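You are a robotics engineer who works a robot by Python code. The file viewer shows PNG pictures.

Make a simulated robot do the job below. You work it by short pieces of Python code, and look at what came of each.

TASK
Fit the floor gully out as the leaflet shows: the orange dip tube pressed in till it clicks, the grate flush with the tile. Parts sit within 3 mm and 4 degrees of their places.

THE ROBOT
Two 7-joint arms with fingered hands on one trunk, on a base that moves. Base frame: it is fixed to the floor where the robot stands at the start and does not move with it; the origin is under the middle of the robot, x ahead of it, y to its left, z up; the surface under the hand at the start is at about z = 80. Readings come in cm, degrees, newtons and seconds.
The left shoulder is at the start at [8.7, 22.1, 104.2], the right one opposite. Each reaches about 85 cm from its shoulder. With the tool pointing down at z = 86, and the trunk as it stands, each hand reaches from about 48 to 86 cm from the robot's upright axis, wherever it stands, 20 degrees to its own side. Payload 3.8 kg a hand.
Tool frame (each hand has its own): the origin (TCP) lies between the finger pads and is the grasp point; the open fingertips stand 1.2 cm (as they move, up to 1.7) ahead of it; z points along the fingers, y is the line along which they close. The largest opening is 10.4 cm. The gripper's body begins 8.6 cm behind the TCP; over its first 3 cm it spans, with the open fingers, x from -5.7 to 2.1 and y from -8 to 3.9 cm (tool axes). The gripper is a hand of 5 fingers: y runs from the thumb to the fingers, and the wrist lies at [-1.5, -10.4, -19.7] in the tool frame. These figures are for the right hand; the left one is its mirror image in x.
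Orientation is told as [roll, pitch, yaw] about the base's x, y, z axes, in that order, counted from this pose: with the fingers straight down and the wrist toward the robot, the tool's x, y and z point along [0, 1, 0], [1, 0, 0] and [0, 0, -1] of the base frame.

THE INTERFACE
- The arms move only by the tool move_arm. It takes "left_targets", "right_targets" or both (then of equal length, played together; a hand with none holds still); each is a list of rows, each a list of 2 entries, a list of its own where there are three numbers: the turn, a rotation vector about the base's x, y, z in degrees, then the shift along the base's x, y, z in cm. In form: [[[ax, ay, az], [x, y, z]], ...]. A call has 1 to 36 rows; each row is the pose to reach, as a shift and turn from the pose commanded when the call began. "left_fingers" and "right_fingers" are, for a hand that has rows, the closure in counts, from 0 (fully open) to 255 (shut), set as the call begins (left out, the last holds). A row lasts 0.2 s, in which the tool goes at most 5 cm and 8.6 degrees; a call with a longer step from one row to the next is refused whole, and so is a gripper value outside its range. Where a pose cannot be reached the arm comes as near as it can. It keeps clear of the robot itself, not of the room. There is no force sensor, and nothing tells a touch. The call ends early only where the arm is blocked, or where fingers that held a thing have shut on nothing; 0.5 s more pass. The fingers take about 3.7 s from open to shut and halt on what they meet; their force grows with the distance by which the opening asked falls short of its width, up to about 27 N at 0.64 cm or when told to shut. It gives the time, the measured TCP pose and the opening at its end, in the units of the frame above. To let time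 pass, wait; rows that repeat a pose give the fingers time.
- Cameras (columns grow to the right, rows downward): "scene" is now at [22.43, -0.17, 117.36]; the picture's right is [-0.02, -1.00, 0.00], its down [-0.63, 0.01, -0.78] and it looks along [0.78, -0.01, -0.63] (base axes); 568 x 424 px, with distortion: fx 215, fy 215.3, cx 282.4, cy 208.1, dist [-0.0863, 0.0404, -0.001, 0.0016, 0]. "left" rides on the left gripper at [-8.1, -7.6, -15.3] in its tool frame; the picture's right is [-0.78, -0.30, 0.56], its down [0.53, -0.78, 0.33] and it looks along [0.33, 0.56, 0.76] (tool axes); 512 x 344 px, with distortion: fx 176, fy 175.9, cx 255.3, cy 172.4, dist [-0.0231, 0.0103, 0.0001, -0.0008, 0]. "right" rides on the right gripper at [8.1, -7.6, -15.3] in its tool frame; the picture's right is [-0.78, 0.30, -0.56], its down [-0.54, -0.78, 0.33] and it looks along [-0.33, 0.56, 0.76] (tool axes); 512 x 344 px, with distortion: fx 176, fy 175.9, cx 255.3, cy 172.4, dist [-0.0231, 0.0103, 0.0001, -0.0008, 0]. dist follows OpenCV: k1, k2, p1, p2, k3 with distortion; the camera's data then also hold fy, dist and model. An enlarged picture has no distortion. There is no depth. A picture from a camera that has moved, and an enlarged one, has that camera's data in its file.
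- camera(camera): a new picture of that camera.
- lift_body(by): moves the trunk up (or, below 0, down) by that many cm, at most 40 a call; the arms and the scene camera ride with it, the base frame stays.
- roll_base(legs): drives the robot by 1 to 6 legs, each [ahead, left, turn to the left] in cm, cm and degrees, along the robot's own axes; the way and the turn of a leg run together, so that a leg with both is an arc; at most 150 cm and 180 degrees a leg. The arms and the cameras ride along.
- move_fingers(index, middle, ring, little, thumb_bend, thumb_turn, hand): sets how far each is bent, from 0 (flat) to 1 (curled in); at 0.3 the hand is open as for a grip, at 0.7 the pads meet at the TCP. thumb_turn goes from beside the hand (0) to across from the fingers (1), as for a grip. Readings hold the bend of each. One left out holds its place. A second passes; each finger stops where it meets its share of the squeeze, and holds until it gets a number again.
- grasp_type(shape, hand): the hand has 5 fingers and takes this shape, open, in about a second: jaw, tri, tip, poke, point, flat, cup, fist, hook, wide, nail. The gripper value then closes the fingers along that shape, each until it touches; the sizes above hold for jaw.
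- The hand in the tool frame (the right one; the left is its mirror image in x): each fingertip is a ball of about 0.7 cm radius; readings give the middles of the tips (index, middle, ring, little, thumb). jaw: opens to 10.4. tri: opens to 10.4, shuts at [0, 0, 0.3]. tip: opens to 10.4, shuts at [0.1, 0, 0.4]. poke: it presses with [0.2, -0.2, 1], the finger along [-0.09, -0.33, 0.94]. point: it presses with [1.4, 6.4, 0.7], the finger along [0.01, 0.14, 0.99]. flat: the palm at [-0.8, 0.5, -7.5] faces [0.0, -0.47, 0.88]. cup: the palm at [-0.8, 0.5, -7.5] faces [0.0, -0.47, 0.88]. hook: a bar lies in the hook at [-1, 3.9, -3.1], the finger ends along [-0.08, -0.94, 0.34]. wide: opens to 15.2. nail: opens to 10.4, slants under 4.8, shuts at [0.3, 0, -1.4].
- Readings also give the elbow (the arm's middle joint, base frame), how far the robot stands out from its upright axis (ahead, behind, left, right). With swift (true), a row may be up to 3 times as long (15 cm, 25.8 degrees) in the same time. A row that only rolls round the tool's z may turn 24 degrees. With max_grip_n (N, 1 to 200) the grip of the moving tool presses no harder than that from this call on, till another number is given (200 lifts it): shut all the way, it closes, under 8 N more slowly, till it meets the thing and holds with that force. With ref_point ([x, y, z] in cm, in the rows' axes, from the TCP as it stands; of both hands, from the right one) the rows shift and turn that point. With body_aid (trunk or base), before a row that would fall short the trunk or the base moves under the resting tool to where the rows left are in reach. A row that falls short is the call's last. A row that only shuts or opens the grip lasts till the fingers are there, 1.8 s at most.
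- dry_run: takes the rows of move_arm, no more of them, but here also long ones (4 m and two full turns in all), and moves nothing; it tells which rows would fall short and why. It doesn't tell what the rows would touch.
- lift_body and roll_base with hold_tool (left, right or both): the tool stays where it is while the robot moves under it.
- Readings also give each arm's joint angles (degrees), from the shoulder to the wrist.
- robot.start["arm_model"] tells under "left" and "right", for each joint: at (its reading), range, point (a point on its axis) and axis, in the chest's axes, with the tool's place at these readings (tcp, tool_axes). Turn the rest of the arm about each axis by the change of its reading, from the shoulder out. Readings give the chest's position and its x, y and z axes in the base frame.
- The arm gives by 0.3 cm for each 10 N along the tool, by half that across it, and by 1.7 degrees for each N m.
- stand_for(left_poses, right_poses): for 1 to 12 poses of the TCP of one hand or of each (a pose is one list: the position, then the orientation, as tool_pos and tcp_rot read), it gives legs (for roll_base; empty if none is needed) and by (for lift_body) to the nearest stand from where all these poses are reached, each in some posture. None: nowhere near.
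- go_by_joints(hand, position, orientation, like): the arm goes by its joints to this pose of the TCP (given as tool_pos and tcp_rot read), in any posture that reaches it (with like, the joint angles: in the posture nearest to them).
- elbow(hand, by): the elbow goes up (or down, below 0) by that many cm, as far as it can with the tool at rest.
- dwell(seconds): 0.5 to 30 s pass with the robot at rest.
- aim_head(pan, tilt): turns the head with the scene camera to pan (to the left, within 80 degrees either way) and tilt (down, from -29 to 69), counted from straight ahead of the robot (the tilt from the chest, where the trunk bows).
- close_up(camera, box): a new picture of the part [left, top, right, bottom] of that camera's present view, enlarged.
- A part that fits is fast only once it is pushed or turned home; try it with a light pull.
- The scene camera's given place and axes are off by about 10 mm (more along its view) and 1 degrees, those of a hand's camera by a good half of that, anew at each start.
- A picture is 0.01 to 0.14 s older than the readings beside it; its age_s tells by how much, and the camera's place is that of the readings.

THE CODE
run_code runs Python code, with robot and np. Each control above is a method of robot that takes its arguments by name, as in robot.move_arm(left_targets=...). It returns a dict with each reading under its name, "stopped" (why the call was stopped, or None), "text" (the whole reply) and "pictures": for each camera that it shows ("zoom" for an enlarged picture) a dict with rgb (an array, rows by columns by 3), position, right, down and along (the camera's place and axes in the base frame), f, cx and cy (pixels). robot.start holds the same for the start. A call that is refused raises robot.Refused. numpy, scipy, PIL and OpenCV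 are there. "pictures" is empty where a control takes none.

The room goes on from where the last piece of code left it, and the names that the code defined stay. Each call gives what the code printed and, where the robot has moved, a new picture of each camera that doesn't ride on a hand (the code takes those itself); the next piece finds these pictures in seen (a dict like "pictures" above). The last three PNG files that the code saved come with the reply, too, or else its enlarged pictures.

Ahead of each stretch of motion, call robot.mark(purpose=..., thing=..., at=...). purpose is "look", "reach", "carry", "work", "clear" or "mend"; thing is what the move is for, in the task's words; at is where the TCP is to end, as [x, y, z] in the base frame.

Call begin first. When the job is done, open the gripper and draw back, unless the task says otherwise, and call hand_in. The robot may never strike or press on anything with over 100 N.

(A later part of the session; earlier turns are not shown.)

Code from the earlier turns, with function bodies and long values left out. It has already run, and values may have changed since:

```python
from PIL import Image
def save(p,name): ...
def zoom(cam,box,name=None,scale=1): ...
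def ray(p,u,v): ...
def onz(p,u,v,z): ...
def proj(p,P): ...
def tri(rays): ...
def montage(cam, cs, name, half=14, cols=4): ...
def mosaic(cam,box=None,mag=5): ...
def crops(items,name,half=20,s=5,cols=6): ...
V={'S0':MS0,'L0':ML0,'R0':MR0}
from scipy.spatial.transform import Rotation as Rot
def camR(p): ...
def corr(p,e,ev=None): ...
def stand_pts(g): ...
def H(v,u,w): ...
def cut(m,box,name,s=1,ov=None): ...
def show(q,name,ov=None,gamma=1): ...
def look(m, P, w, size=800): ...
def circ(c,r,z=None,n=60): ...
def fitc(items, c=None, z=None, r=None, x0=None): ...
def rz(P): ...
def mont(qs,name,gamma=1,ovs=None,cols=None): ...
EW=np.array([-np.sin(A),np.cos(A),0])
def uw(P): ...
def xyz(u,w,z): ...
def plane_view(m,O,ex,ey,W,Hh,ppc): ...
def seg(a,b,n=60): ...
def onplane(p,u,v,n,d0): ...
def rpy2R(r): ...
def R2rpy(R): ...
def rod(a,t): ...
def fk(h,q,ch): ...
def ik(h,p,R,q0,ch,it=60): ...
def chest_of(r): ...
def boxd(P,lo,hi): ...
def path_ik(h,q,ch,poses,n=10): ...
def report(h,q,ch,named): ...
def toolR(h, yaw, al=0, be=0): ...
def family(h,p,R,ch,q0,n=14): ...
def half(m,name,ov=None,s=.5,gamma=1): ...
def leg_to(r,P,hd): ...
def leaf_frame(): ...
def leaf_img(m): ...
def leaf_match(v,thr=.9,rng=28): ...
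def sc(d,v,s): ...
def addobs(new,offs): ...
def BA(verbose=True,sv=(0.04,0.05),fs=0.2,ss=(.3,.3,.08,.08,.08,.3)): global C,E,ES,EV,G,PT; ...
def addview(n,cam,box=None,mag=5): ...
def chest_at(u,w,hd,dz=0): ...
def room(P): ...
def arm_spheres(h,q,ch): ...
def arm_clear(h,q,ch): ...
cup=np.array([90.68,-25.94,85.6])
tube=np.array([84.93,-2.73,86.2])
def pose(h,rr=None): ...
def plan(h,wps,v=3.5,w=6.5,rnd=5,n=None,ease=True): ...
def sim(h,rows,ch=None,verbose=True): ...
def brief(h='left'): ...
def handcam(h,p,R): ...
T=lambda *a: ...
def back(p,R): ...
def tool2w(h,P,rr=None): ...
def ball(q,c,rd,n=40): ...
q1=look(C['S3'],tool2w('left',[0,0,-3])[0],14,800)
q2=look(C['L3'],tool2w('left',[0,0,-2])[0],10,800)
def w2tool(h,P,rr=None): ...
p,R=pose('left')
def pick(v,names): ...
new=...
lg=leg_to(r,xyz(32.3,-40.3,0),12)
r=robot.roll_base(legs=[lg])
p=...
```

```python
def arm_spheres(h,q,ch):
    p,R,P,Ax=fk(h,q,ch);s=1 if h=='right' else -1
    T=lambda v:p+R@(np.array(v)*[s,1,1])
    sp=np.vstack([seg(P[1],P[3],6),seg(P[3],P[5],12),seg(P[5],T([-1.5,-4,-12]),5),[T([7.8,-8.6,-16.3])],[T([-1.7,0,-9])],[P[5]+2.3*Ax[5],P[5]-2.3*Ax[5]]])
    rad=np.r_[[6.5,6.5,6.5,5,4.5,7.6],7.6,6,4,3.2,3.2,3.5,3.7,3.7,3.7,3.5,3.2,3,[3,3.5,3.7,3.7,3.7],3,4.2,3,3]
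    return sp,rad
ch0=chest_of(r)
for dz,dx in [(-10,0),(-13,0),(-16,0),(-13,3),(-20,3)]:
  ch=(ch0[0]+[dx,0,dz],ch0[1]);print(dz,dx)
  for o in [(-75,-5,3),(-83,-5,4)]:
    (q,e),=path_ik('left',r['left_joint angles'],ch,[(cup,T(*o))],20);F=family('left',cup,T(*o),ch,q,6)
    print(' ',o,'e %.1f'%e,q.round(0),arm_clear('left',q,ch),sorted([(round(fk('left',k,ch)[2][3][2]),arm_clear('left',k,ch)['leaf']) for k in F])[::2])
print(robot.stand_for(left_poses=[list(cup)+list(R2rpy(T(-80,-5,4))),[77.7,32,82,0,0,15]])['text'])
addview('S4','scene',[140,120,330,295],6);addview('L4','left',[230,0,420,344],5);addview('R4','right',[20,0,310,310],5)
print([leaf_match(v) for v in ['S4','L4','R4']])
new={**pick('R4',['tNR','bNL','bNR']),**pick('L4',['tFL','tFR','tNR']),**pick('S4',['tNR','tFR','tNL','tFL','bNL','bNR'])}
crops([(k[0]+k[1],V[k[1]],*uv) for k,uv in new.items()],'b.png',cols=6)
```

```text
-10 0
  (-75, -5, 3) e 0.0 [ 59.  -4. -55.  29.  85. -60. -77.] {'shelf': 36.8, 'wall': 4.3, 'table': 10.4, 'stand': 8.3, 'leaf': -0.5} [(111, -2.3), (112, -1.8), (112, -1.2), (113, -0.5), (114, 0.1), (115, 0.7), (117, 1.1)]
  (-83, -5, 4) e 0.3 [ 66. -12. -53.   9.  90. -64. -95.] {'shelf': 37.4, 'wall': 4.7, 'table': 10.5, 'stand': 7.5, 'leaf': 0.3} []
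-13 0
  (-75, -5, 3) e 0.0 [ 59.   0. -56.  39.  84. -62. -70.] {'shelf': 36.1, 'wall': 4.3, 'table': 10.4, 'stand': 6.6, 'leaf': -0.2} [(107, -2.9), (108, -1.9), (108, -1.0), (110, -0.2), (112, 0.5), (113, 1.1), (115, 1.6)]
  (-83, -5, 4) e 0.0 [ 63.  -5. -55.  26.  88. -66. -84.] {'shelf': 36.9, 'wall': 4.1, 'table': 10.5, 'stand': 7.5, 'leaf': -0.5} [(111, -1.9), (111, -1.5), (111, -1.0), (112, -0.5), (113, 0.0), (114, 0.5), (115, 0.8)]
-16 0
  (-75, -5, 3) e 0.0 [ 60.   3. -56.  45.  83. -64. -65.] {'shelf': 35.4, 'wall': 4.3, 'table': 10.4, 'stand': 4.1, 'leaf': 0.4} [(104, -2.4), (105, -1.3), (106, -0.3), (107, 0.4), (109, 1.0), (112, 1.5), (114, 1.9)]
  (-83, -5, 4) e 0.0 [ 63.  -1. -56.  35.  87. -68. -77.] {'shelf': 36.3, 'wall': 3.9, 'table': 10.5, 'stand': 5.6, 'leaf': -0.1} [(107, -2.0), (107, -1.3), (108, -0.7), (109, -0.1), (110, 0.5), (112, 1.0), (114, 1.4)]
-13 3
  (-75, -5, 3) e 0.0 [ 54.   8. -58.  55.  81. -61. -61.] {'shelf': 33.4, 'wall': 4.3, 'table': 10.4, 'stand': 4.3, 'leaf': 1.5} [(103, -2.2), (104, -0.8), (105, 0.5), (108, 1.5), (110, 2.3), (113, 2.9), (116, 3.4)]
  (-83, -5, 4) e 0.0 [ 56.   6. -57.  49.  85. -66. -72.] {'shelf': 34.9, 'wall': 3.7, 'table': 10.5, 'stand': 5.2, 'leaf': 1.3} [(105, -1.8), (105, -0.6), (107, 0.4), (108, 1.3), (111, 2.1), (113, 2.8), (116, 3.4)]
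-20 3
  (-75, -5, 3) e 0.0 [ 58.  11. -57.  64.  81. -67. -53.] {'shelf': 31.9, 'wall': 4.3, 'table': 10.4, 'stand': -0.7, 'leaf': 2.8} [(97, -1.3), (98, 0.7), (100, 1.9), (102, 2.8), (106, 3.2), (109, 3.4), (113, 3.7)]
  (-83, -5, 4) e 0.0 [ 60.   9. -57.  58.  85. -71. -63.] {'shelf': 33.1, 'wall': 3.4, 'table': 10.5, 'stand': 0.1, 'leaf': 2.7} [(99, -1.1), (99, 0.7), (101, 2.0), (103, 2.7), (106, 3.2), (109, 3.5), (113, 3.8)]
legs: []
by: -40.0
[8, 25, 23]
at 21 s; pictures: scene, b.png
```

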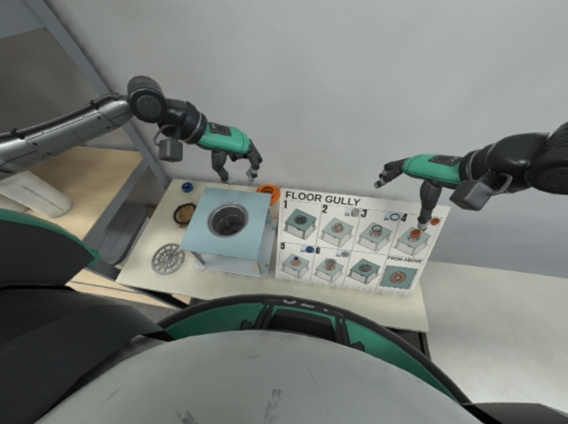

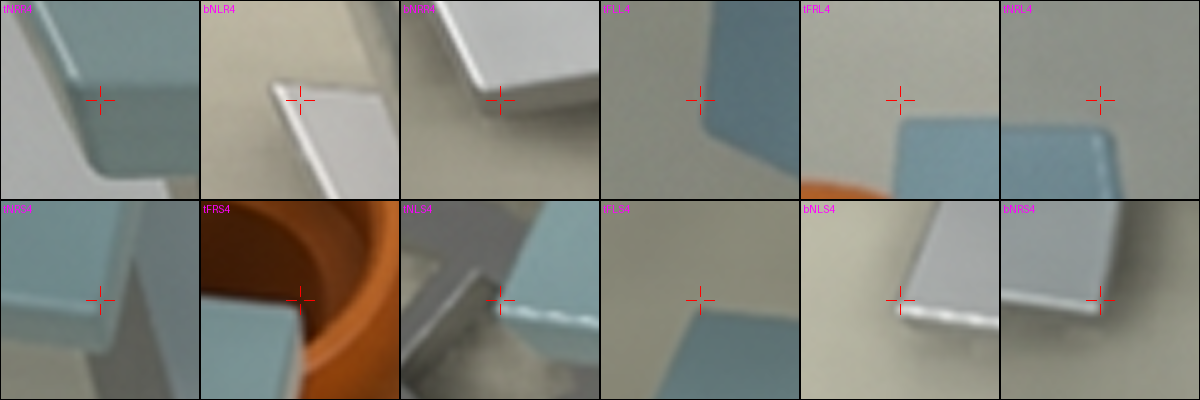

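```python
addobs(new,[(-22,-15),(-27,-19),(-16,-7),(0,30),(1,19),(-3,27),(11,11),(-2,7),(-4,11),(-3,9),(-4,14),(-3,8)])
BA()
for b in [(26,-36.8,-5),(26,-36.8,-10),(26,-36.8,-14)]:
  ch=chest_at(*b);print(b)
  (q0,e),=path_ik('left',r['left_joint angles'],ch,[pose('left')],10);print(' hold',q0.round(0),round(e,2),arm_clear('left',q0,ch))
  for o in [(-75,-5,3),(-83,-5,4)]:
    (q,e),=path_ik('left',q0,ch,[(cup,T(*o))],20);F=family('left',cup,T(*o),ch,q,6)
    print(' ',o,'e %.1f'%e,q.round(0),arm_clear('left',q,ch),sorted([(round(fk('left',k,ch)[2][3][2]),arm_clear('left',k,ch)['leaf']) for k in F])[::2])
  report('left',q,ch,[('og',[64.6,-.5,104],T(-50)),('g',[64.6,-.5,91],T(-50)),('overring',[66.5,23.5,100],T(0)),('ring',[66.5,23.5,81],T(0)),('og',[64.6,-.5,100],T(-30)),('g',[64.6,-.5,91],T(-30)),('tube',tube,T(-70)),('g',[64.6,-.5,93],T(-40)),('blue',[77.7,32,82],T(15)),('g',[64.6,-.5,94],T(-20)),('grate',[49.5,18.3,82],T(15)),('overg',[65,0,100],T(-15))])
```

```text
cost 46.37817723782024 n 332
scene [ 0.24  0.54 -1.83  0.03 -0.92 -0.14  0.03] +- [0.06 0.14 0.13 0.05 0.06 0.06 0.11]
left [-0.13 -0.3   0.45  0.54  0.12  0.05  0.06] +- [0.11 0.08 0.14 0.06 0.05 0.06 0.11]
right [ 0.17  0.53 -0.72 -0.7   0.03  0.15 -0.03] +- [0.11 0.08 0.15 0.06 0.06 0.06 0.14]
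G [64.68 -0.53 95.56 15.43 11.   12.49 10.98 80.52] +- [0.06 0.06 0.19 0.08 0.01 0.02 0.02 0.2 ]
ES {0: array([-0.05,  0.09, -0.03,  0.01, -0.01,  0.05]), 1: array([-0.07,  0.  , -0.  ,  0.03, -0.01,  0.07])}
EV {'R2': array([-0.03,  0.05, -0.  ,  0.09,  0.03,  0.05])}
big {('tNR', 'S4'): array([-2.1, -0.2])}
(26, -36.8, -5)
 hold [ 31. 111. -45. 144.  92. -31.  -2.] 0.0 {'shelf': 5.1, 'wall': 21.5, 'table': 37.9, 'stand': 22.3, 'leaf': 13.8}
  (-75, -5, 3) e 0.0 [ 45.  14. -52.  40.  87. -48. -75.] {'shelf': 34.1, 'wall': 4.3, 'table': 10.4, 'stand': 8.6, 'leaf': 2.5} [(115, -0.4), (115, 0.4), (116, 1.5), (117, 2.5), (119, 3.3), (121, 3.9), (122, 4.1)]
  (-83, -5, 4) e 0.0 [ 48.  10. -51.  31.  91. -53. -88.] {'shelf': 34.2, 'wall': 4.3, 'table': 10.5, 'stand': 7.5, 'leaf': 2.8} [(117, 1.0), (117, 1.4), (118, 2.1), (118, 2.8), (120, 3.5), (121, 4.1), (122, 4.6)]
  l og err 0.0 [ 19. 114. -58. 135. 112. -14. -41.] elbow [ 43.  10. 146.] {'shelf': 5.7}
  l g err 0.0 [  1.  92. -54. 119.  80.  -8. -23.] elbow [ 46.  10. 135.] {'shelf': 5.4, 'stand': 0.2}
  l overring err 0.0 [ -1. 120. -62. 110.  88.  13.  21.] elbow [ 45.   8. 149.] {'shelf': 7.9}
  l ring err 0.0 [ -3.  82. -60.  81.  87.  10.   3.] elbow [ 46.  10. 130.] {'shelf': 5.8, 'table': 5.8, 'stand': 3.7}
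  l og err 0.0 [-17. 120. -37. 138. 151.  18. -60.] elbow [ 49.   6. 148.] {}
  l g err 0.0 [-48. 102. -13. 124. 155.  20. -76.] elbow [ 50.   8. 138.] {'shelf': 7.5, 'stand': 0.2}
  l tube err 8.8 [-66. 147.   2.  94.  61.  21.  27.] elbow [ 62. -10. 144.] {'wall': 7.5, 'stand': 4.6}
  l g err 0.0 [-62.  69.  19. 125.  61. -26. -12.] elbow [ 37.  12. 129.] {'shelf': 5.2, 'stand': 2.2}
  l blue err 0.0 [  2.  54. -13.  48.  82. -25. -23.] elbow [ 46.   4. 119.] {'shelf': 6.6, 'wall': 2.3, 'table': 6.8, 'stand': 6.6}
  l g err 0.0 [-59.  60.  17. 132.  31. -35.  24.] elbow [ 33.  11. 127.] {'shelf': 7.9, 'stand': 3.2}
  l grate err 0.0 [-66.  23.  27. 106.  48. -16.  -4.] elbow [ 17.   3. 123.] {'table': 6.8, 'stand': 5.5}
  l overg err 0.0 [-50.  36.  25. 141.  40. -57.   5.] elbow [ 26.   6. 120.] {}
(26, -36.8, -10)
 hold [ 26. 123. -46. 144. 108. -22. -14.] 0.97 {'shelf': 7.9, 'wall': 20.5, 'table': 37.7, 'stand': 22.1, 'leaf': 13.7}
  (-75, -5, 3) e 0.0 [ 38.  20. -43.  50.  79. -49. -70.] {'shelf': 33.6, 'wall': 4.3, 'table': 10.4, 'stand': 8.6, 'leaf': 2.6} [(113, -1.4), (113, -0.2), (114, 1.2), (115, 2.6), (117, 3.6), (120, 4.1), (122, 4.1)]
  (-83, -5, 4) e 0.0 [ 41.  18. -43.  44.  83. -54. -81.] {'shelf': 34.6, 'wall': 4.0, 'table': 10.5, 'stand': 7.5, 'leaf': 2.8} [(114, -0.3), (114, 0.5), (115, 1.7), (116, 2.8), (118, 3.9), (120, 4.9), (122, 5.3)]
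  l og err 0.0 [ 27. 120. -71. 138. 121. -11. -51.] elbow [ 43.   9. 148.] {'shelf': 6.8}
  l g err 0.0 [ -9.  99. -52. 121. 115.   3. -54.] elbow [ 51.   8. 138.] {'shelf': 7.6, 'stand': 0.2}
  l overring err 0.0 [  8. 122. -76. 112.  87.  15.  20.] elbow [ 46.   7. 149.] {}
  l ring err 0.0 [  7.  86. -80.  82.  95.  19.   4.] elbow [ 50.   8. 132.] {'shelf': 7.3, 'table': 5.8, 'stand': 3.7}
  l og err 0.0 [ -4. 119. -54. 140. 147.  19. -60.] elbow [ 50.   5. 148.] {}
  l g err 0.0 [-16. 100. -48. 126. 149.  21. -73.] elbow [ 51.   8. 138.] {'shelf': 7.8, 'stand': 0.2}
  l tube err 7.7 [-66. 147.  -4.  94.  69.  25.  23.] elbow [ 64. -13. 144.] {'wall': 6.6, 'stand': 4.5}
  l g err 0.0 [ 33. 101. -90. 127.  -1.  -9.  66.] elbow [ 48.   9. 139.] {'shelf': 6.0, 'stand': 2.2}
  l blue err 0.0 [ -8.  64. -21.  52. -78.  16. 157.] elbow [ 48.   5. 122.] {'shelf': 6.6, 'wall': 2.3, 'table': 6.8, 'stand': 6.6}
  l g err 0.0 [ -2. 103. -60. 134. -20. -29. 106.] elbow [ 50.   8. 141.] {'shelf': 7.5, 'stand': 3.2}
  l grate err 0.0 [ -8.  91. -90. 106. -56. -51. 167.] elbow [ 48.   9. 134.] {'shelf': 6.4, 'table': 6.8, 'stand': 5.5}
  l overg err 0.0 [ -3. 117. -55. 143. -17. -30. 116.] elbow [ 50.   6. 148.] {}
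(26, -36.8, -14)
 hold [ 23. 131. -49. 144. 132. -16. -36.] 1.78 {'shelf': 10.8, 'wall': 19.8, 'table': 37.6, 'stand': 22.0, 'leaf': 13.6}
  (-75, -5, 3) e 13.8 [-66. 147.  12. 100.  90.  20.   3.] {'shelf': 32.1, 'wall': 8.8, 'table': 21.8, 'stand': 11.8, 'leaf': 0.8} []
  (-83, -5, 4) e 18.5 [-66. 147.  15.  96. 164.  -2. -83.] {'shelf': 32.3, 'wall': 6.5, 'table': 20.4, 'stand': 11.4, 'leaf': 1.6} []
  l og err 0.0 [ 24. 125. -74. 140. 159.  -7. -88.] elbow [ 45.   7. 150.] {}
  l g err 0.0 [  42.  101. -103.  122.  151.    1.  -94.] elbow [ 50.   8. 138.] {'shelf': 7.2, 'stand': 0.2}
  l overring err 0.0 [  50.  125. -104.  113.  164.   -4.  -71.] elbow [ 40.  10. 145.] {'shelf': 6.2}
  l ring err 0.0 [  65.   87. -147.   83.  101.   28.    7.] elbow [ 54.   6. 133.] {'table': 5.8, 'stand': 3.7}
  l og err 0.0 [ 22. 118. -80. 141. 159.  15. -79.] elbow [ 48.   7. 147.] {}
  l g err 0.0 [ 25. 100. -91. 128. 147.  21. -74.] elbow [ 51.   8. 138.] {'shelf': 7.8, 'stand': 0.2}
  l tube err 7.4 [-66. 119.  13.  96. 164. -12. -94.] elbow [ 63.  -3. 140.] {'wall': 6.6, 'stand': 4.0}
  l g err 0.0 [ 18. 104. -81. 128. 138.  12. -70.] elbow [ 51.   7. 141.] {'stand': 2.2}
  l blue err 0.0 [  43.   77. -114.   55.   70.   13.   54.] elbow [ 56.   3. 129.] {'shelf': 7.4, 'wall': 2.3, 'table': 6.8, 'stand': 6.6}
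  l g err 0.0 [ 26. 105. -90. 135. 157.  29. -75.] elbow [ 50.   8. 140.] {'shelf': 7.5, 'stand': 3.2}
  l grate err 0.0 [  22.   90. -124.  105.  124.   56.   -9.] elbow [ 51.   7. 133.] {'table': 6.8, 'stand': 5.5}
  l overg err 0.1 [ 18. 117. -77. 144. 164.  29. -71.] elbow [ 49.   7. 147.] {}
at 21 s; pictures: none, as the robot has not moved
```

```python
BF=(26,-37,-5);chF=chest_at(*BF);ch0=chest_of(r)
(q0,e),=path_ik('right',r['right_joint angles'],chF,[pose('right')],10);print(' hold',q0.round(0),round(e,2),arm_clear('right',q0,chF))
w1=back(xyz(80.3,-44,106),T(-80,-5,4));print(uw(w1[0]),R2rpy(w1[1]))
rl=plan('left',[(xyz(73,-25.5,112),T(-56,-3,2)),w1]);q=sim('left',rl)
for t in np.linspace(0,1,5):
    print(arm_clear('left',q,chest_at(*(np.array([24.8,-39.3,12.8])*(1-t)+t*np.array(BF)))))
report('left',q,chF,[('oc',cup+[0,0,5],T(-80,-5,4)),('c',cup,T(-80,-5,4))])
print(robot.dry_run(left_targets=rl)['text'])
```

```text
hold [  70.   59.  -73.  126. -105.   59. -170.] 0.0 {'shelf': 77.1, 'wall': 25.6, 'table': 39.0, 'stand': 37.2, 'leaf': 13.3}
[ 79.01 -29.39 105.83] [  3.89  -4.96 -62.48]
left 8 rows; err 0.0 [ 50.  38. -48.  81.  86. -67. -52.] {'shelf': 8.1, 'wall': 5.8, 'table': 30.9, 'stand': 16.5, 'leaf': 12.3}
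{'shelf': 17.9, 'wall': 6.2, 'table': 31.1, 'stand': 16.5, 'leaf': 12.1}
{'shelf': 19.2, 'wall': 5.2, 'table': 31.1, 'stand': 17.1, 'leaf': 12.2}
{'shelf': 20.6, 'wall': 4.5, 'table': 31.1, 'stand': 18.2, 'leaf': 12.7}
{'shelf': 22.3, 'wall': 4.2, 'table': 31.1, 'stand': 19.0, 'leaf': 12.7}
{'shelf': 24.2, 'wall': 3.6, 'table': 31.1, 'stand': 19.0, 'leaf': 12.7}
  l oc err 0.0 [ 46.  20. -52.  52.  84. -54. -70.] elbow [ 57. -17. 118.] {'wall': 4.3, 'leaf': 2.7}
  l c err 0.0 [ 46.  13. -50.  36.  88. -51. -82.] elbow [ 57. -21. 118.] {'wall': 4.4, 'stand': 7.9, 'leaf': 2.5}
every row is in reach
left fingertips at the last pose, as now bent (base frame): [[84.5, -9.2, 105.6], [86.0, -8.4, 105.7], [85.4, -4.9, 111.6], [86.4, -4.2, 112.2], [83.1, -4.9, 105.4]]
at 21 s; pictures: scene
```

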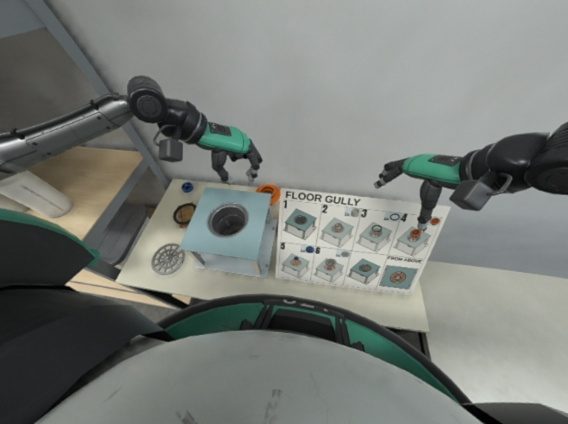

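```python
robot.mark(purpose='reach',thing='pale trap cup',at=cup.tolist())
r=robot.move_arm(left_targets=rl,left_fingers=204);brief()
lg=leg_to(r,xyz(BF[0],BF[1],0),BF[2]);print(lg)
addview('L5','left',[170,100,400,344],5)
if not r['stopped']:
    r=robot.roll_base(legs=[lg],hold_tool='right');print(r['stopped'],r['robot x, y, heading'],uw(r['robot x, y, heading']));brief();brief('right')
    CUR=3
for c in ['left','right']:
    p=robot.camera(camera=c)['pictures'][c];Image.fromarray(p['rgb']).resize((1024,688),Image.LANCZOS).save(c+'.png')
```

```text
t 23.2 stopped None pos [83.98, -6.92, 105.89] rot [4.1, -4.7, -62.7] open 2.06 
 q [49.4, 37.6, -47.2, 81.0, 85.4, -67.1, -51.8] elbow [ 47.66  -2.54 121.94] {'shelf': 18.0, 'wall': 5.8, 'table': 30.9, 'stand': 16.5, 'leaf': 12.2} 
 bend [0.62, 0.63, 0.95, 0.96, 0.62, 1.0] tips [[-0.94, 1.72, 0.38], [0.94, 1.7, 0.32], [2.49, -0.69, -5.51], [3.65, -0.77, -6.13], [0.0, -1.85, 0.33]] chest [31.83, -32.1, 136.35]
[0.7014541206572101, 2.4823577535388517, -17.8]
stopped in leg 1: the robot was blocked (the scanner: something stands in the base's way); the commanded pose is now the measured one [34.68, -31.41, 11.5] [ 24.88 -39.63  11.5 ]
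t 25.6 stopped stopped in leg 1: the robot was blocked (the scanner: something stands in the base's way); the commanded pose is now the measured one pos [84.73, -8.02, 105.8] rot [4.1, -4.6, -64.0] open 2.06 
 q [49.3, 37.6, -47.2, 81.1, 85.4, -67.0, -51.7] elbow [ 48.5   -2.74 121.65] {'shelf': 18.5, 'wall': 5.5, 'table': 30.7, 'stand': 16.4, 'leaf': 12.0} 
 bend [0.62, 0.63, 0.95, 0.96, 0.62, 1.0] tips [[-0.94, 1.72, 0.38], [0.94, 1.7, 0.32], [2.49, -0.69, -5.51], [3.65, -0.77, -6.13], [0.0, -1.85, 0.33]] chest [31.89, -31.87, 136.16]
t 25.6 stopped stopped in leg 1: the robot was blocked (the scanner: something stands in the base's way); the commanded pose is now the measured one pos [73.04, -40.21, 114.27] rot [0.1, -0.1, 50.4] open 10.39 
 q [67.4, 80.0, -71.6, 138.5, -109.2, 55.4, -156.8] elbow [ 29.78 -90.44 134.17] {'shelf': 77.1, 'wall': 25.4, 'table': 38.9, 'stand': 37.2, 'leaf': 13.2} 
 bend [0.3, 0.3, 0.3, 0.3, 0.3, 0.97] tips [[0.64, 5.86, 0.33], [-1.1, 5.94, 0.36], [-2.84, 5.93, -0.07], [-4.26, 5.71, -1.86], [0.0, -5.9, 0.23]] chest [31.89, -31.87, 136.16]
at 26 s; pictures: scene, left.png, right.png
```

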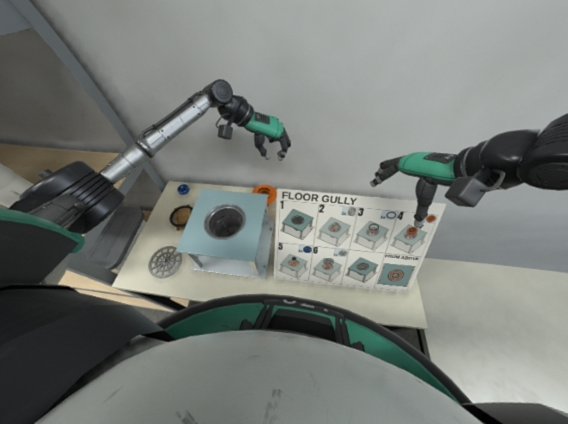

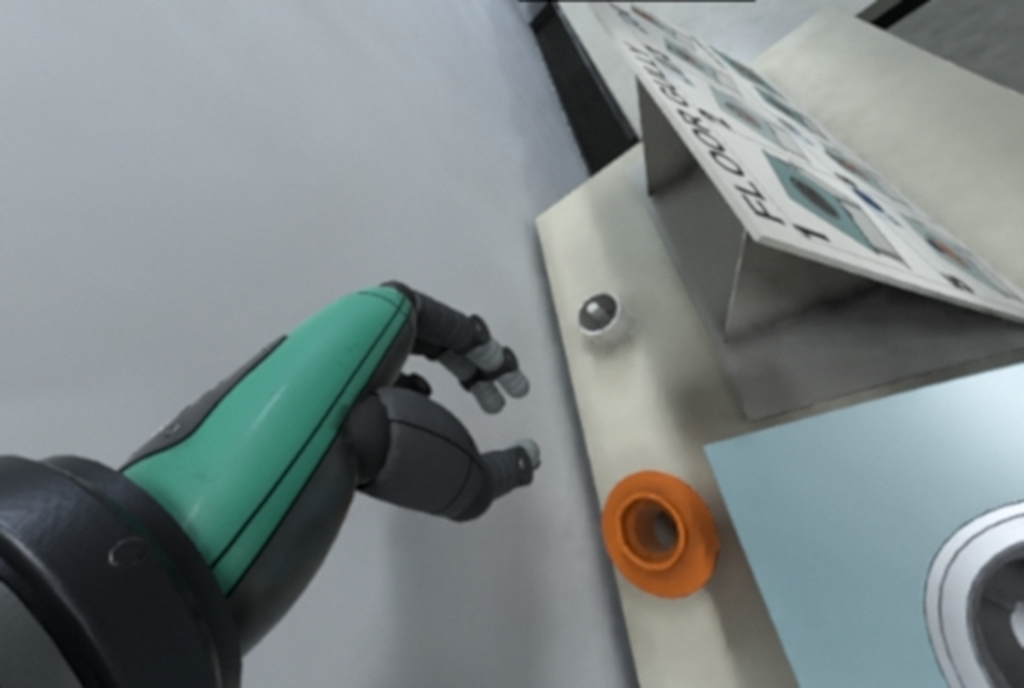

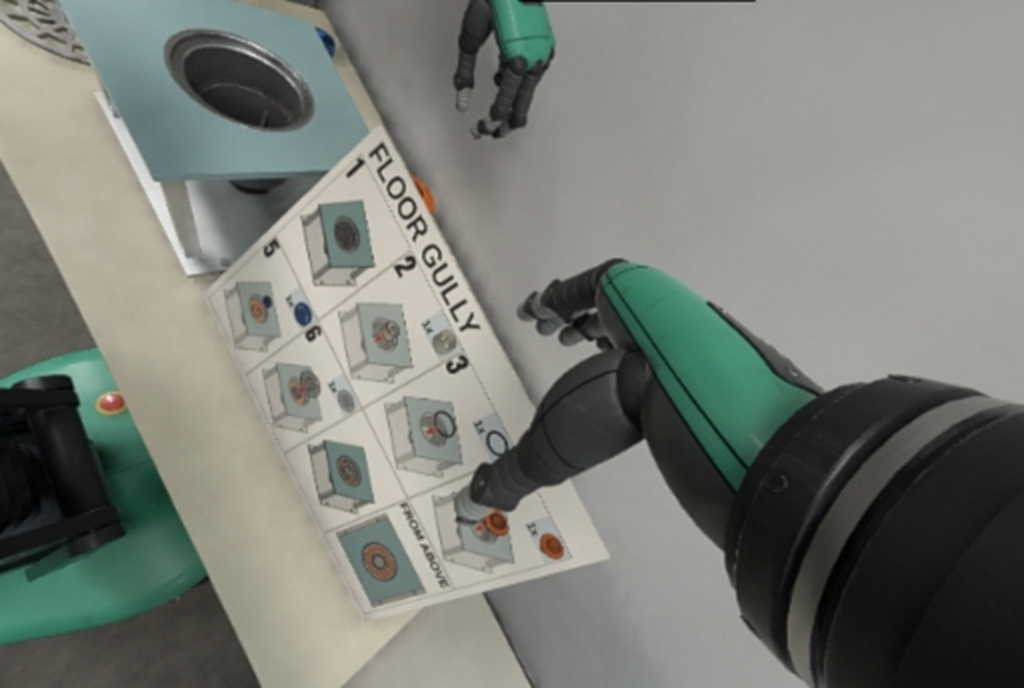

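```python
def chest_low(dz,fr=None):
    x,y,hd=r['robot x, y, heading'];fr=-dz/30 if fr is None else fr
    Rz=Rot.from_euler('z',hd,degrees=True).as_matrix()
    return (np.array([x,y,0])+Rz@np.array([-3.3+8.2*fr,-.3,136.4+dz*31.2/30]),Rz@Rot.from_euler('y',15.7*fr,degrees=True).as_matrix())
tasks=[('cup',cup,T(-78,-5,4)),('oc',cup+[0,0,16],T(-78,-5,4)),('og',[64.6,-.5,103],T(-50,-5,4)),('g',[64.6,-.5,91],T(-50,-5,4)),('overring',[66.5,23.5,99],T(0)),('ring',[66.5,23.5,81],T(0)),('tube',tube,T(-70)),('blue',[77.7,32,82],T(25)),('grate',[49.5,18.3,82],T(15)),('overg',[65,0,99],T(-15))]
for dz,fr in [(-20,.4),(-20,.67),(-30,1)]:
    ch=chest_low(dz,fr);print(dz,fr)
    (q0,e),=path_ik('right',r['right_joint angles'],ch,[pose('right')],10);print(' hold R',q0.round(0),round(e,2),arm_clear('right',q0,ch))
    (q0,e),=path_ik('left',r['left_joint angles'],ch,[pose('left')],10);print(' hold L',q0.round(0),round(e,2),arm_clear('left',q0,ch))
    for n,p,R in tasks:
        (q,e),=path_ik('left',q0,ch,[(p,R)],15);F=family('left',np.array(p),R,ch,q,6)
        print(' ',n,'e %.1f'%e,q.round(0),round(fk('left',q,ch)[2][3][2]),sorted([(round(fk('left',k,ch)[2][3][2]),min((v,kk[:2]) for kk,v in arm_clear('left',k,ch).items() if kk!='wall')) for k in F])[::2])
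```

```text
-20 0.4
 hold R [  96.   70.  -50.  131.  -79.   86. -154.] 0.0 {'shelf': 77.1, 'wall': 25.4, 'table': 31.0, 'stand': 37.3, 'leaf': 13.3}
 hold L [ 73.  40. -40.  91.  91. -87. -34.] 0.0 {'shelf': 18.1, 'wall': 5.5, 'table': 20.2, 'stand': 5.4, 'leaf': 12.1}
  cup e 0.0 [ 65.  12. -55.  65.  81. -69. -54.] 101 [(96, (-6.9, 'st')), (97, (-6.3, 'st')), (99, (-4.5, 'st')), (101, (-1.7, 'st')), (105, (1.6, 'st')), (108, (3.8, 'le')), (112, (4.0, 'le'))]
  oc e 0.0 [ 79.  12. -51.  68.  85. -81. -44.] 108 [(103, (-0.4, 'st')), (103, (0.3, 'st')), (105, (2.3, 'st')), (108, (5.2, 'st')), (112, (8.4, 'le')), (116, (8.4, 'le')), (119, (8.4, 'le'))]
  og e 0.0 [ 44. 111. -31. 134. 132. -48. -42.] 124 [(116, (10.1, 'sh')), (118, (10.4, 'sh')), (120, (11.0, 'sh')), (124, (12.0, 'sh')), (129, (12.3, 'st')), (133, (12.3, 'st'))]
  g e 0.0 [ 27. 108. -38. 134. 120. -30. -48.] 123 [(116, (0.3, 'st')), (118, (0.3, 'st')), (120, (0.3, 'st')), (123, (0.3, 'st')), (126, (0.3, 'st')), (129, (0.3, 'st'))]
  overring e 0.0 [ 40. 115. -43. 109. 116. -41. -15.] 125 [(116, (9.0, 'sh')), (118, (9.0, 'sh')), (121, (9.0, 'sh')), (125, (8.9, 'sh')), (129, (9.0, 'sh')), (132, (9.1, 'sh')), (135, (9.3, 'sh'))]
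  ring e 0.0 [ 18. 102. -46. 103. 106. -18. -15.] 119 [(116, (3.7, 'st')), (117, (3.7, 'st')), (118, (3.7, 'st')), (119, (3.7, 'st')), (122, (3.7, 'st')), (123, (3.7, 'st')), (124, (3.7, 'st'))]
  tube e 0.0 [ 58.  40. -45.  77.  89. -80. -59.] 102 [(95, (-7.3, 'st')), (96, (-6.9, 'st')), (99, (-3.9, 'st')), (102, (0.4, 'st')), (106, (3.9, 'st')), (109, (3.9, 'st')), (112, (3.9, 'st'))]
  blue e 0.0 [ 37.  70. -35.  76.  64. -47.  16.] 106 [(96, (4.2, 'st')), (99, (5.8, 'st')), (103, (5.8, 'st')), (106, (5.8, 'st')), (109, (5.8, 'st')), (111, (5.8, 'st')), (112, (5.8, 'st'))]
  grate e 0.0 [  4. 134. -69. 134. 114.  24.  -6.] 134 [(130, (5.5, 'st')), (131, (5.5, 'st')), (132, (5.5, 'st')), (134, (5.5, 'st')), (134, (5.5, 'st'))]
  overg e 0.0 [ 43. 110. -33. 143.  92. -45.  20.] 123 [(116, (8.2, 'st')), (118, (8.2, 'st')), (120, (8.2, 'st')), (123, (8.2, 'st')), (129, (8.2, 'st')), (134, (8.2, 'st')), (138, (8.2, 'st'))]
-20 0.67
 hold R [  99.   72.  -46.  135.  -76.   87. -152.] 0.0 {'shelf': 77.1, 'wall': 25.4, 'table': 30.2, 'stand': 37.3, 'leaf': 13.3}
 hold L [ 74.  42. -38.  96.  91. -87. -31.] 0.0 {'shelf': 17.3, 'wall': 5.5, 'table': 19.3, 'stand': 4.9, 'leaf': 12.1}
  cup e 0.0 [ 66.  15. -55.  73.  79. -69. -50.] 100 [(94, (-8.6, 'st')), (95, (-8.1, 'st')), (97, (-6.1, 'st')), (100, (-3.0, 'st')), (104, (0.7, 'st')), (108, (4.4, 'le')), (112, (4.4, 'le'))]
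  oc e 0.0 [ 81.  14. -50.  76.  85. -82. -39.] 107 [(101, (-2.3, 'st')), (102, (-1.4, 'st')), (104, (0.7, 'st')), (107, (4.0, 'st')), (111, (7.8, 'st')), (115, (8.4, 'le')), (119, (8.4, 'le'))]
  og e 0.0 [ 53. 117. -35. 138. 136. -46. -46.] 125 [(116, (10.3, 'sh')), (118, (10.8, 'sh')), (121, (11.7, 'sh')), (125, (12.3, 'st')), (130, (12.3, 'st'))]
  g e 0.0 [ 35. 113. -43. 139. 125. -27. -53.] 125 [(116, (0.3, 'st')), (119, (0.3, 'st')), (121, (0.3, 'st')), (125, (0.3, 'st')), (128, (0.3, 'st')), (130, (0.3, 'st'))]
  overring e 0.0 [ 46. 120. -47. 113. 122. -38. -18.] 127 [(116, (9.0, 'sh')), (119, (9.0, 'sh')), (122, (9.0, 'sh')), (127, (9.0, 'sh')), (131, (9.0, 'sh')), (134, (9.2, 'sh'))]
  ring e 0.0 [ 23. 107. -50. 107. 113. -14. -21.] 121 [(116, (3.7, 'st')), (118, (3.7, 'st')), (120, (3.7, 'st')), (121, (3.7, 'st')), (123, (3.7, 'st')), (124, (3.7, 'st')), (125, (3.7, 'st'))]
  tube e 0.0 [ 59.  43. -43.  84.  89. -79. -56.] 101 [(93, (-8.0, 'st')), (95, (-8.0, 'st')), (98, (-4.0, 'st')), (101, (0.6, 'st')), (105, (3.9, 'st')), (109, (3.9, 'st')), (112, (3.9, 'st'))]
  blue e 0.0 [ 34.  75. -32.  82.  66. -45.  19.] 108 [(95, (5.4, 'st')), (100, (5.8, 'st')), (104, (5.7, 'st')), (108, (5.8, 'st')), (110, (5.8, 'st')), (111, (5.8, 'st')), (112, (5.8, 'st'))]
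  grate e 0.0 [ 25. 134. -81. 135. 111.  17. -12.] 132 [(129, (5.5, 'st')), (130, (5.5, 'st')), (131, (5.5, 'st')), (132, (5.5, 'st')), (134, (5.5, 'st')), (134, (5.5, 'st'))]
  overg e 1.1 [ 42. 119. -29. 144. 103. -39.  13.] 127 []
-30 1
 hold R [ 116.   57.  -38.  121.  -70.  105. -146.] 0.0 {'shelf': 77.1, 'wall': 25.4, 'table': 19.7, 'stand': 33.1, 'leaf': 13.3}
 hold L [ 92.  38. -34.  93.  95. -98. -23.] 0.0 {'shelf': 19.1, 'wall': 5.5, 'table': 13.4, 'stand': -1.1, 'leaf': 12.1}
  cup e 0.0 [ 78.  18. -52.  85.  81. -78. -37.] 93 [(86, (-12.6, 'st')), (87, (-14.2, 'st')), (89, (-14.1, 'st')), (93, (-10.5, 'st')), (97, (-6.2, 'st')), (102, (-1.6, 'st')), (106, (2.8, 'st'))]
  oc e 0.0 [ 97.  13. -47.  77.  89. -89. -31.] 102 [(96, (-7.3, 'st')), (97, (-5.9, 'st')), (100, (-3.2, 'st')), (103, (0.3, 'st')), (107, (4.2, 'st')), (111, (6.0, 'st'))]
  og e 0.0 [ 37.  69.  26. 132. 115. -97. -10.] 96 [(93, (4.0, 'st')), (96, (6.8, 'sh')), (99, (5.9, 'sh')), (101, (5.9, 'sh')), (102, (6.2, 'sh'))]
  g e 0.0 [  4.  53.  39. 143.  99. -92. -23.] 88 [(81, (-6.2, 'ta')), (86, (-0.6, 'ta')), (90, (0.3, 'st')), (95, (0.3, 'st')), (98, (0.3, 'st'))]
  overring e 0.0 [ 64. 123. -40. 111. 123. -58. -15.] 115 [(104, (9.0, 'sh')), (107, (9.0, 'sh')), (110, (9.0, 'sh')), (115, (9.0, 'sh')), (120, (9.0, 'sh')), (124, (9.1, 'sh'))]
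  ring e 0.0 [ 48. 121. -57. 117. 123. -25. -24.] 116 [(105, (3.7, 'st')), (109, (3.7, 'st')), (112, (3.7, 'st')), (116, (3.7, 'st')), (119, (3.7, 'st')), (121, (3.7, 'st'))]
  tube e 0.0 [ 70.  47. -37.  94.  93. -89. -45.] 93 [(86, (-8.7, 'st')), (90, (-4.0, 'st')), (93, (-1.2, 'st')), (97, (1.2, 'st')), (101, (3.0, 'st')), (104, (3.9, 'st'))]
  blue e 0.0 [ 39.  91. -28.  93.  78. -50.  21.] 104 [(104, (5.5, 'sh')), (104, (5.5, 'sh')), (104, (5.5, 'sh')), (104, (5.5, 'sh')), (105, (5.5, 'sh')), (108, (5.8, 'sh')), (114, (5.7, 'st'))]
  grate e 3.4 [107. 147. -95. 144.  83. -57.   1.] 103 []
  overg e 0.0 [ 72. 117. -25. 144. 119. -61.  12.] 113 [(105, (7.7, 'sh')), (106, (8.2, 'st')), (109, (8.2, 'st')), (113, (8.2, 'st')), (118, (8.2, 'st')), (123, (8.2, 'st'))]
at 26 s; pictures: none, as the robot has not moved
```

```python
robot.mark(purpose='reach',thing='pale trap cup',at=cup.tolist())
r=robot.lift_body(by=-15,hold_tool='both');brief();brief('right');print(r['chest axes'],uw(r['chest position']),r['robot x, y, heading'])
ch=chest_of(r);q0=r['left_joint angles']
for n,p,R in tasks:
    (q,e),=path_ik('left',q0,ch,[(p,R)],15);F=family('left',np.array(p),R,ch,q,7)
    print(' ',n,'e %.1f'%e,q.round(0),round(fk('left',q,ch)[2][3][2]),sorted([(round(fk('left',k,ch)[2][3][2]),min((v,kk[:2]) for kk,v in arm_clear('left',k,ch).items() if kk!='wall')) for k in F])[::2])
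```

```text
t 28.4 stopped None pos [84.8, -7.97, 105.94] rot [4.2, -4.7, -64.1] open 2.06 
 q [65.3, 40.9, -41.9, 91.4, 89.2, -80.8, -37.5] elbow [ 52.51  -1.67 111.42] {'shelf': 17.3, 'wall': 5.5, 'table': 23.8, 'stand': 9.1, 'leaf': 12.2} 
 bend [0.62, 0.63, 0.95, 0.96, 0.62, 1.0] tips [[-0.94, 1.72, 0.38], [0.94, 1.7, 0.32], [2.49, -0.69, -5.51], [3.65, -0.77, -6.13], [0.0, -1.85, 0.33]] chest [34.11, -31.47, 121.23]
t 28.4 stopped None pos [73.02, -40.38, 114.24] rot [0.1, -0.1, 50.4] open 10.39 
 q [86.8, 76.9, -53.4, 136.8, -83.9, 76.6, -156.7] elbow [ 33.52 -90.32 121.35] {'shelf': 77.2, 'wall': 25.5, 'table': 36.2, 'stand': 37.5, 'leaf': 13.4} 
 bend [0.3, 0.3, 0.3, 0.3, 0.3, 0.97] tips [[0.64, 5.86, 0.33], [-1.1, 5.94, 0.36], [-2.84, 5.93, -0.07], [-4.26, 5.71, -1.86], [0.0, -5.9, 0.23]] chest [34.11, -31.47, 121.23]
[[0.9768, 0.1983, -0.0804], [-0.1989, 0.98, 0.0], [0.0788, 0.016, 0.9968]] [ 24.31 -39.53 121.23] [34.69, -31.41, 11.5]
  cup e 0.0 [ 60.   9. -56.  57.  81. -64. -62.] 106 [(102, (-2.4, 'le')), (102, (-1.4, 'st')), (103, (-0.4, 'st')), (105, (1.5, 'le')), (107, (2.3, 'le')), (110, (2.9, 'le')), (113, (3.4, 'le')), (116, (3.7, 'le'))]
  oc e 0.0 [ 73.  12. -53.  67.  84. -76. -47.] 112 [(106, (2.4, 'le')), (106, (3.1, 'le')), (108, (4.5, 'st')), (110, (7.0, 'st')), (113, (8.4, 'le')), (117, (8.4, 'le')), (121, (8.4, 'le')), (124, (8.4, 'le'))]
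  og e 0.0 [ 35. 109. -35. 135. 124. -40. -43.] 129 [(121, (10.0, 'sh')), (123, (10.1, 'sh')), (124, (10.2, 'sh')), (127, (10.4, 'sh')), (131, (11.0, 'sh')), (135, (12.0, 'sh')), (139, (12.3, 'st'))]
  g e 0.0 [ 17.  99. -38. 131. 107. -27. -45.] 124 [(121, (0.3, 'st')), (121, (0.3, 'st')), (122, (0.3, 'st')), (123, (0.3, 'st')), (125, (0.3, 'st')), (128, (0.3, 'st')), (131, (0.3, 'st')), (133, (0.3, 'st'))]
  overring e 0.0 [ 32. 112. -45. 109. 113. -33. -14.] 130 [(121, (9.0, 'sh')), (123, (9.0, 'sh')), (125, (9.0, 'sh')), (128, (9.0, 'sh')), (132, (9.0, 'sh')), (135, (9.0, 'sh')), (137, (9.2, 'sh'))]
  ring e 0.0 [ 12.  92. -43.  97.  96. -17. -12.] 120 [(120, (3.7, 'st')), (120, (3.7, 'st')), (120, (3.7, 'st')), (120, (3.7, 'st')), (120, (3.7, 'st')), (121, (3.7, 'st')), (123, (3.7, 'st')), (125, (3.7, 'st'))]
  tube e 0.0 [ 54.  37. -47.  71.  89. -75. -65.] 106 [(99, (-3.6, 'st')), (100, (-2.9, 'st')), (102, (-1.0, 'st')), (105, (2.0, 'st')), (108, (3.9, 'st')), (111, (3.9, 'st')), (114, (3.9, 'st')), (117, (3.9, 'st'))]
  blue e 0.0 [ 34.  64. -37.  69.  62. -42.  14.] 109 [(99, (2.1, 'st')), (101, (5.8, 'st')), (104, (5.8, 'st')), (108, (5.8, 'st')), (111, (5.8, 'st')), (113, (5.8, 'st')), (115, (5.8, 'st')), (117, (5.8, 'st'))]
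  grate e 0.0 [  68.  121. -114.  128.   24.  -13.   57.] 126 [(115, (5.5, 'st')), (119, (5.5, 'st')), (123, (5.5, 'st')), (125, (5.5, 'st')), (126, (5.5, 'st')), (127, (5.5, 'st')), (129, (5.5, 'st')), (130, (5.5, 'st'))]
  overg e 0.0 [ 34. 105. -38. 143.  75. -41.  27.] 127 [(121, (8.2, 'st')), (122, (8.2, 'st')), (124, (8.2, 'st')), (126, (8.2, 'st')), (129, (8.2, 'st')), (135, (8.2, 'st')), (140, (8.2, 'st')), (143, (8.2, 'st'))]
at 28 s; pictures: scene
```

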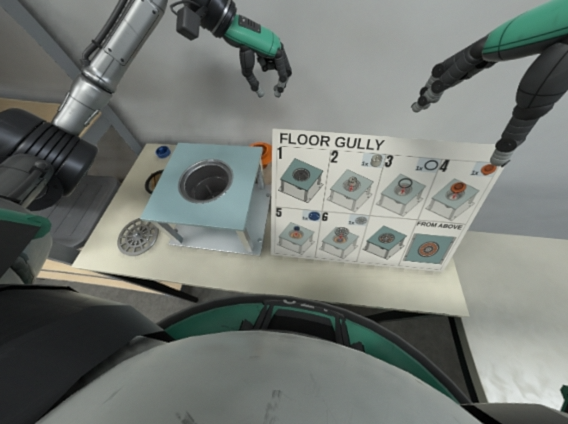

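```python
CUR=4
addview('S6','scene',[100,40,500,280],6);addview('L6','left',[170,0,512,344],5);addview('R6','right',[20,0,310,310],5)
print([leaf_match(v) for v in ['S6','R6']])
new={**pick('R6',['tNR','bNL','bNR']),**pick('L6',['tFR','leafTL']),**pick('L5',['tFR','leafTL']),**pick('S6',['tNR','tFR','tNL','tFL','bNL','bNR'])}
crops([(k[0]+k[1],V[k[1]],*uv) for k,uv in new.items()],'b.png',cols=7)
```

```text
[25, 24]
at 28 s; pictures: b.png
```

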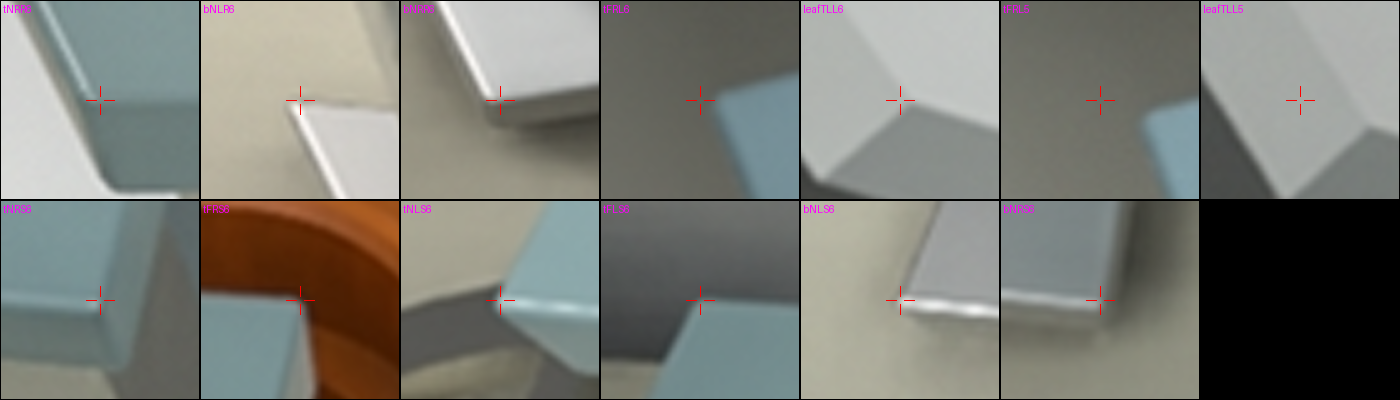

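```python
addobs(new,[(-4,2),(-10,0),(-5,2),(14,-4),(8,2),None,None,(-1,8),(3,-3),(-1,1),(-1,-4),(-1,3),(0,4)])
BA(sv=(.05,.08))
qc=[look(C[v],cup-[0,0,1.5],10,600) for v in ['L6','R2']];mont(qc,'a.png',1,[circ(cup,2.92,84.75),circ(cup,.69,86,12)])
tips=tool2w('left',r['left_fingertips'])[[0,1,4]]
qs=[look(C[v],tool2w('left',[0,0,-1])[0],9,600) for v in ['L6','S6','R6']]
Image.fromarray(np.hstack([show(q,None,[tips,np.vstack([ball(q,c,.75) for c in tips])],.7) for q in qs])).save('b.png')
```

```text
cost 45.483610520984364 n 392
scene [ 0.24  0.52 -1.8   0.02 -0.95 -0.17  0.01] +- [0.06 0.13 0.14 0.05 0.07 0.07 0.1 ]
left [-0.13 -0.31  0.44  0.5   0.11  0.03  0.06] +- [0.12 0.08 0.13 0.07 0.06 0.08 0.11]
right [ 0.17  0.52 -0.75 -0.67  0.02  0.13  0.01] +- [0.11 0.09 0.14 0.07 0.06 0.07 0.14]
G [64.61 -0.56 95.58 15.46 10.99 12.49 10.97 80.55] +- [0.07 0.07 0.18 0.09 0.02 0.02 0.02 0.19]
ES {0: array([-0.13,  0.07, -0.01,  0.  , -0.01,  0.03]), 1: array([-0.13, -0.02,  0.  ,  0.01, -0.01,  0.04]), 2: array([-0.05, -0.01,  0.  , -0.03, -0.01, -0.02])}
EV {'R0': array([ 0.02, -0.03,  0.01, -0.07, -0.04, -0.04]), 'R2': array([-0.03,  0.05, -0.01,  0.11,  0.05,  0.06])}
big {('tNR', 'S4'): array([-2. , -0.2])}
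at 28 s; pictures: a.png, b.png
```

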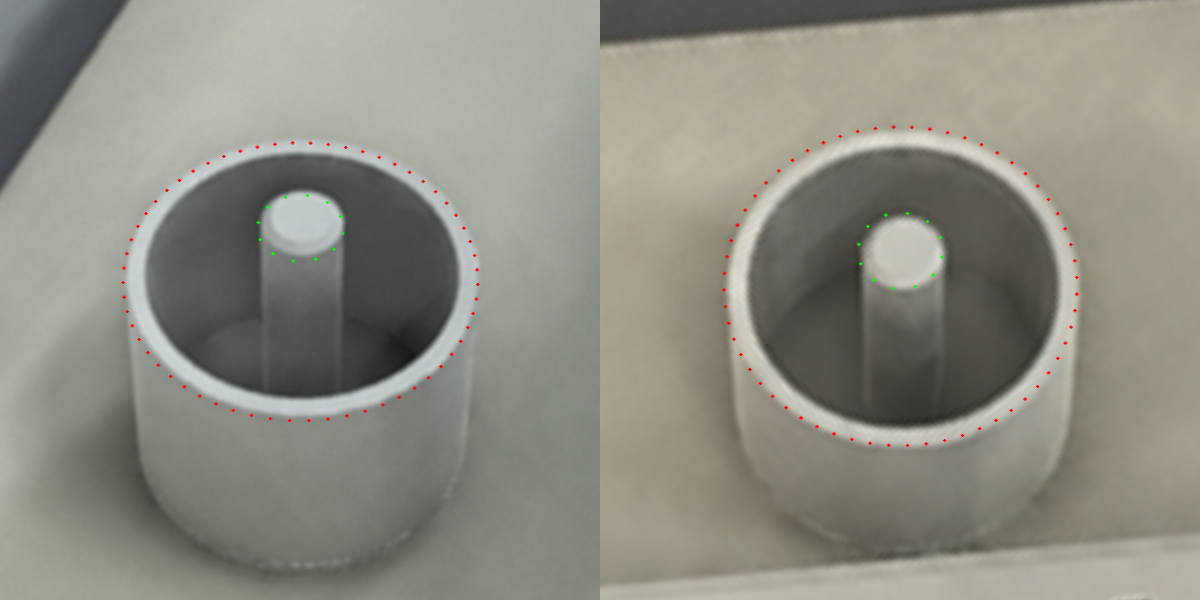

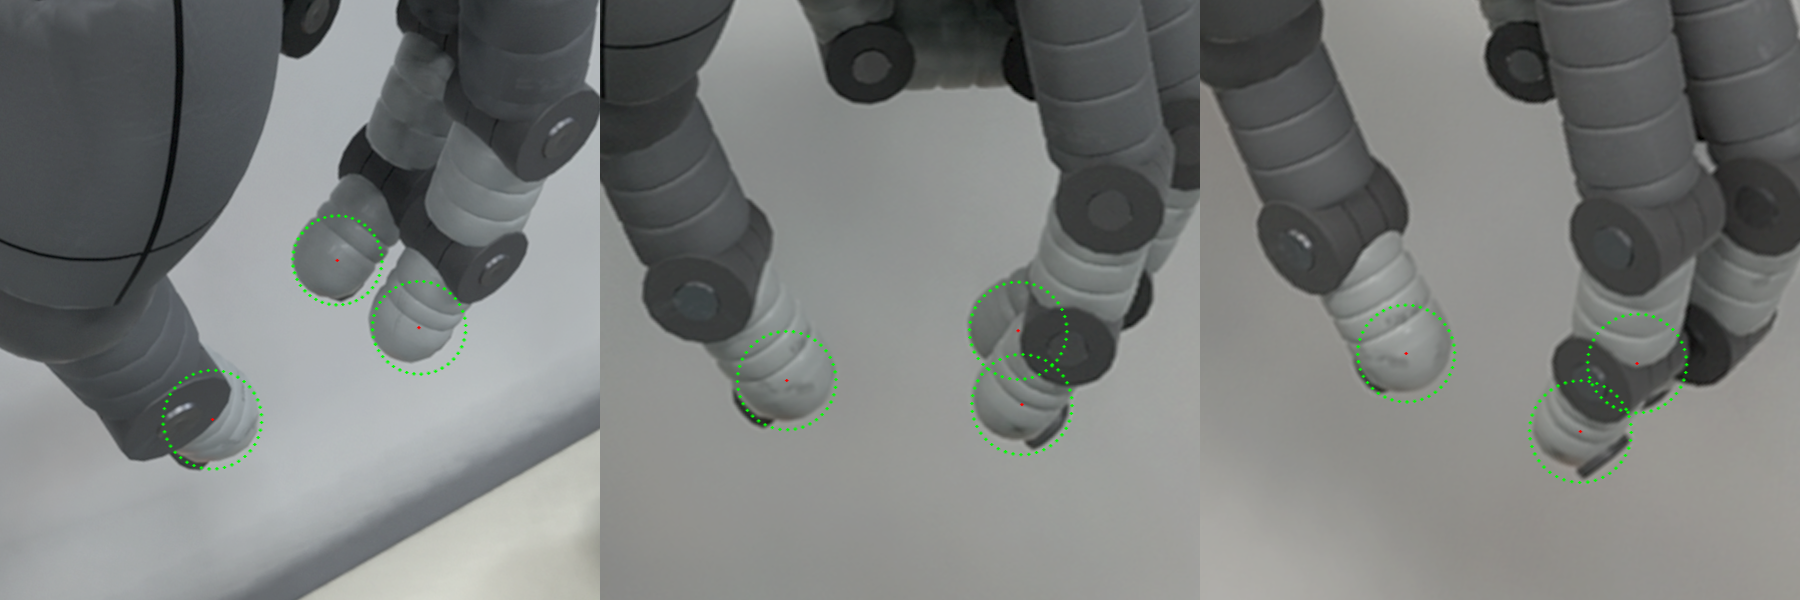

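```python
Rc=T(-78,-5,4);stem=np.array([90.68,-25.97,85.45]);pc=stem-Rc@[0,.1,.35]
robot.mark(purpose='reach',thing='pale trap cup',at=pc.tolist())
r=robot.elbow(hand='left',by=10);brief()
rl=plan('left',[(pc+[0,0,12]+2*EW,Rc),(pc+[0,0,3.5],Rc)],v=3,rnd=6);q=sim('left',rl);print(fk('left',q,chest_of(r))[2][3])
print(robot.dry_run(left_targets=rl)['text'])
```

```text
t 29.9 stopped None pos [84.68, -7.96, 105.86] rot [4.1, -4.7, -64.0] open 2.06 
 q [94.3, 51.6, -82.9, 91.5, 112.8, -61.1, -41.5] elbow [ 51.81   1.68 120.68] {'shelf': 13.7, 'wall': 5.5, 'table': 30.8, 'stand': 16.6, 'leaf': 12.2} 
 bend [0.62, 0.63, 0.95, 0.96, 0.62, 1.0] tips [[-0.94, 1.72, 0.38], [0.94, 1.7, 0.32], [2.49, -0.69, -5.51], [3.65, -0.77, -6.13], [0.0, -1.85, 0.33]] chest [34.12, -31.38, 121.01]
left 11 rows; err 0.0 [ 80.  16. -87.  62. 111. -52. -59.] {'shelf': 14.2, 'wall': 4.3, 'table': 14.3, 'stand': 10.1, 'leaf': 2.3}
[ 59.89   1.89 113.44]
every row is in reach
left fingertips at the last pose, as now bent (base frame): [[90.2, -27.8, 89.0], [91.9, -27.4, 89.2], [92.5, -24.3, 94.9], [93.5, -23.9, 95.6], [90.4, -24.2, 88.9]]
at 30 s; pictures: scene
```

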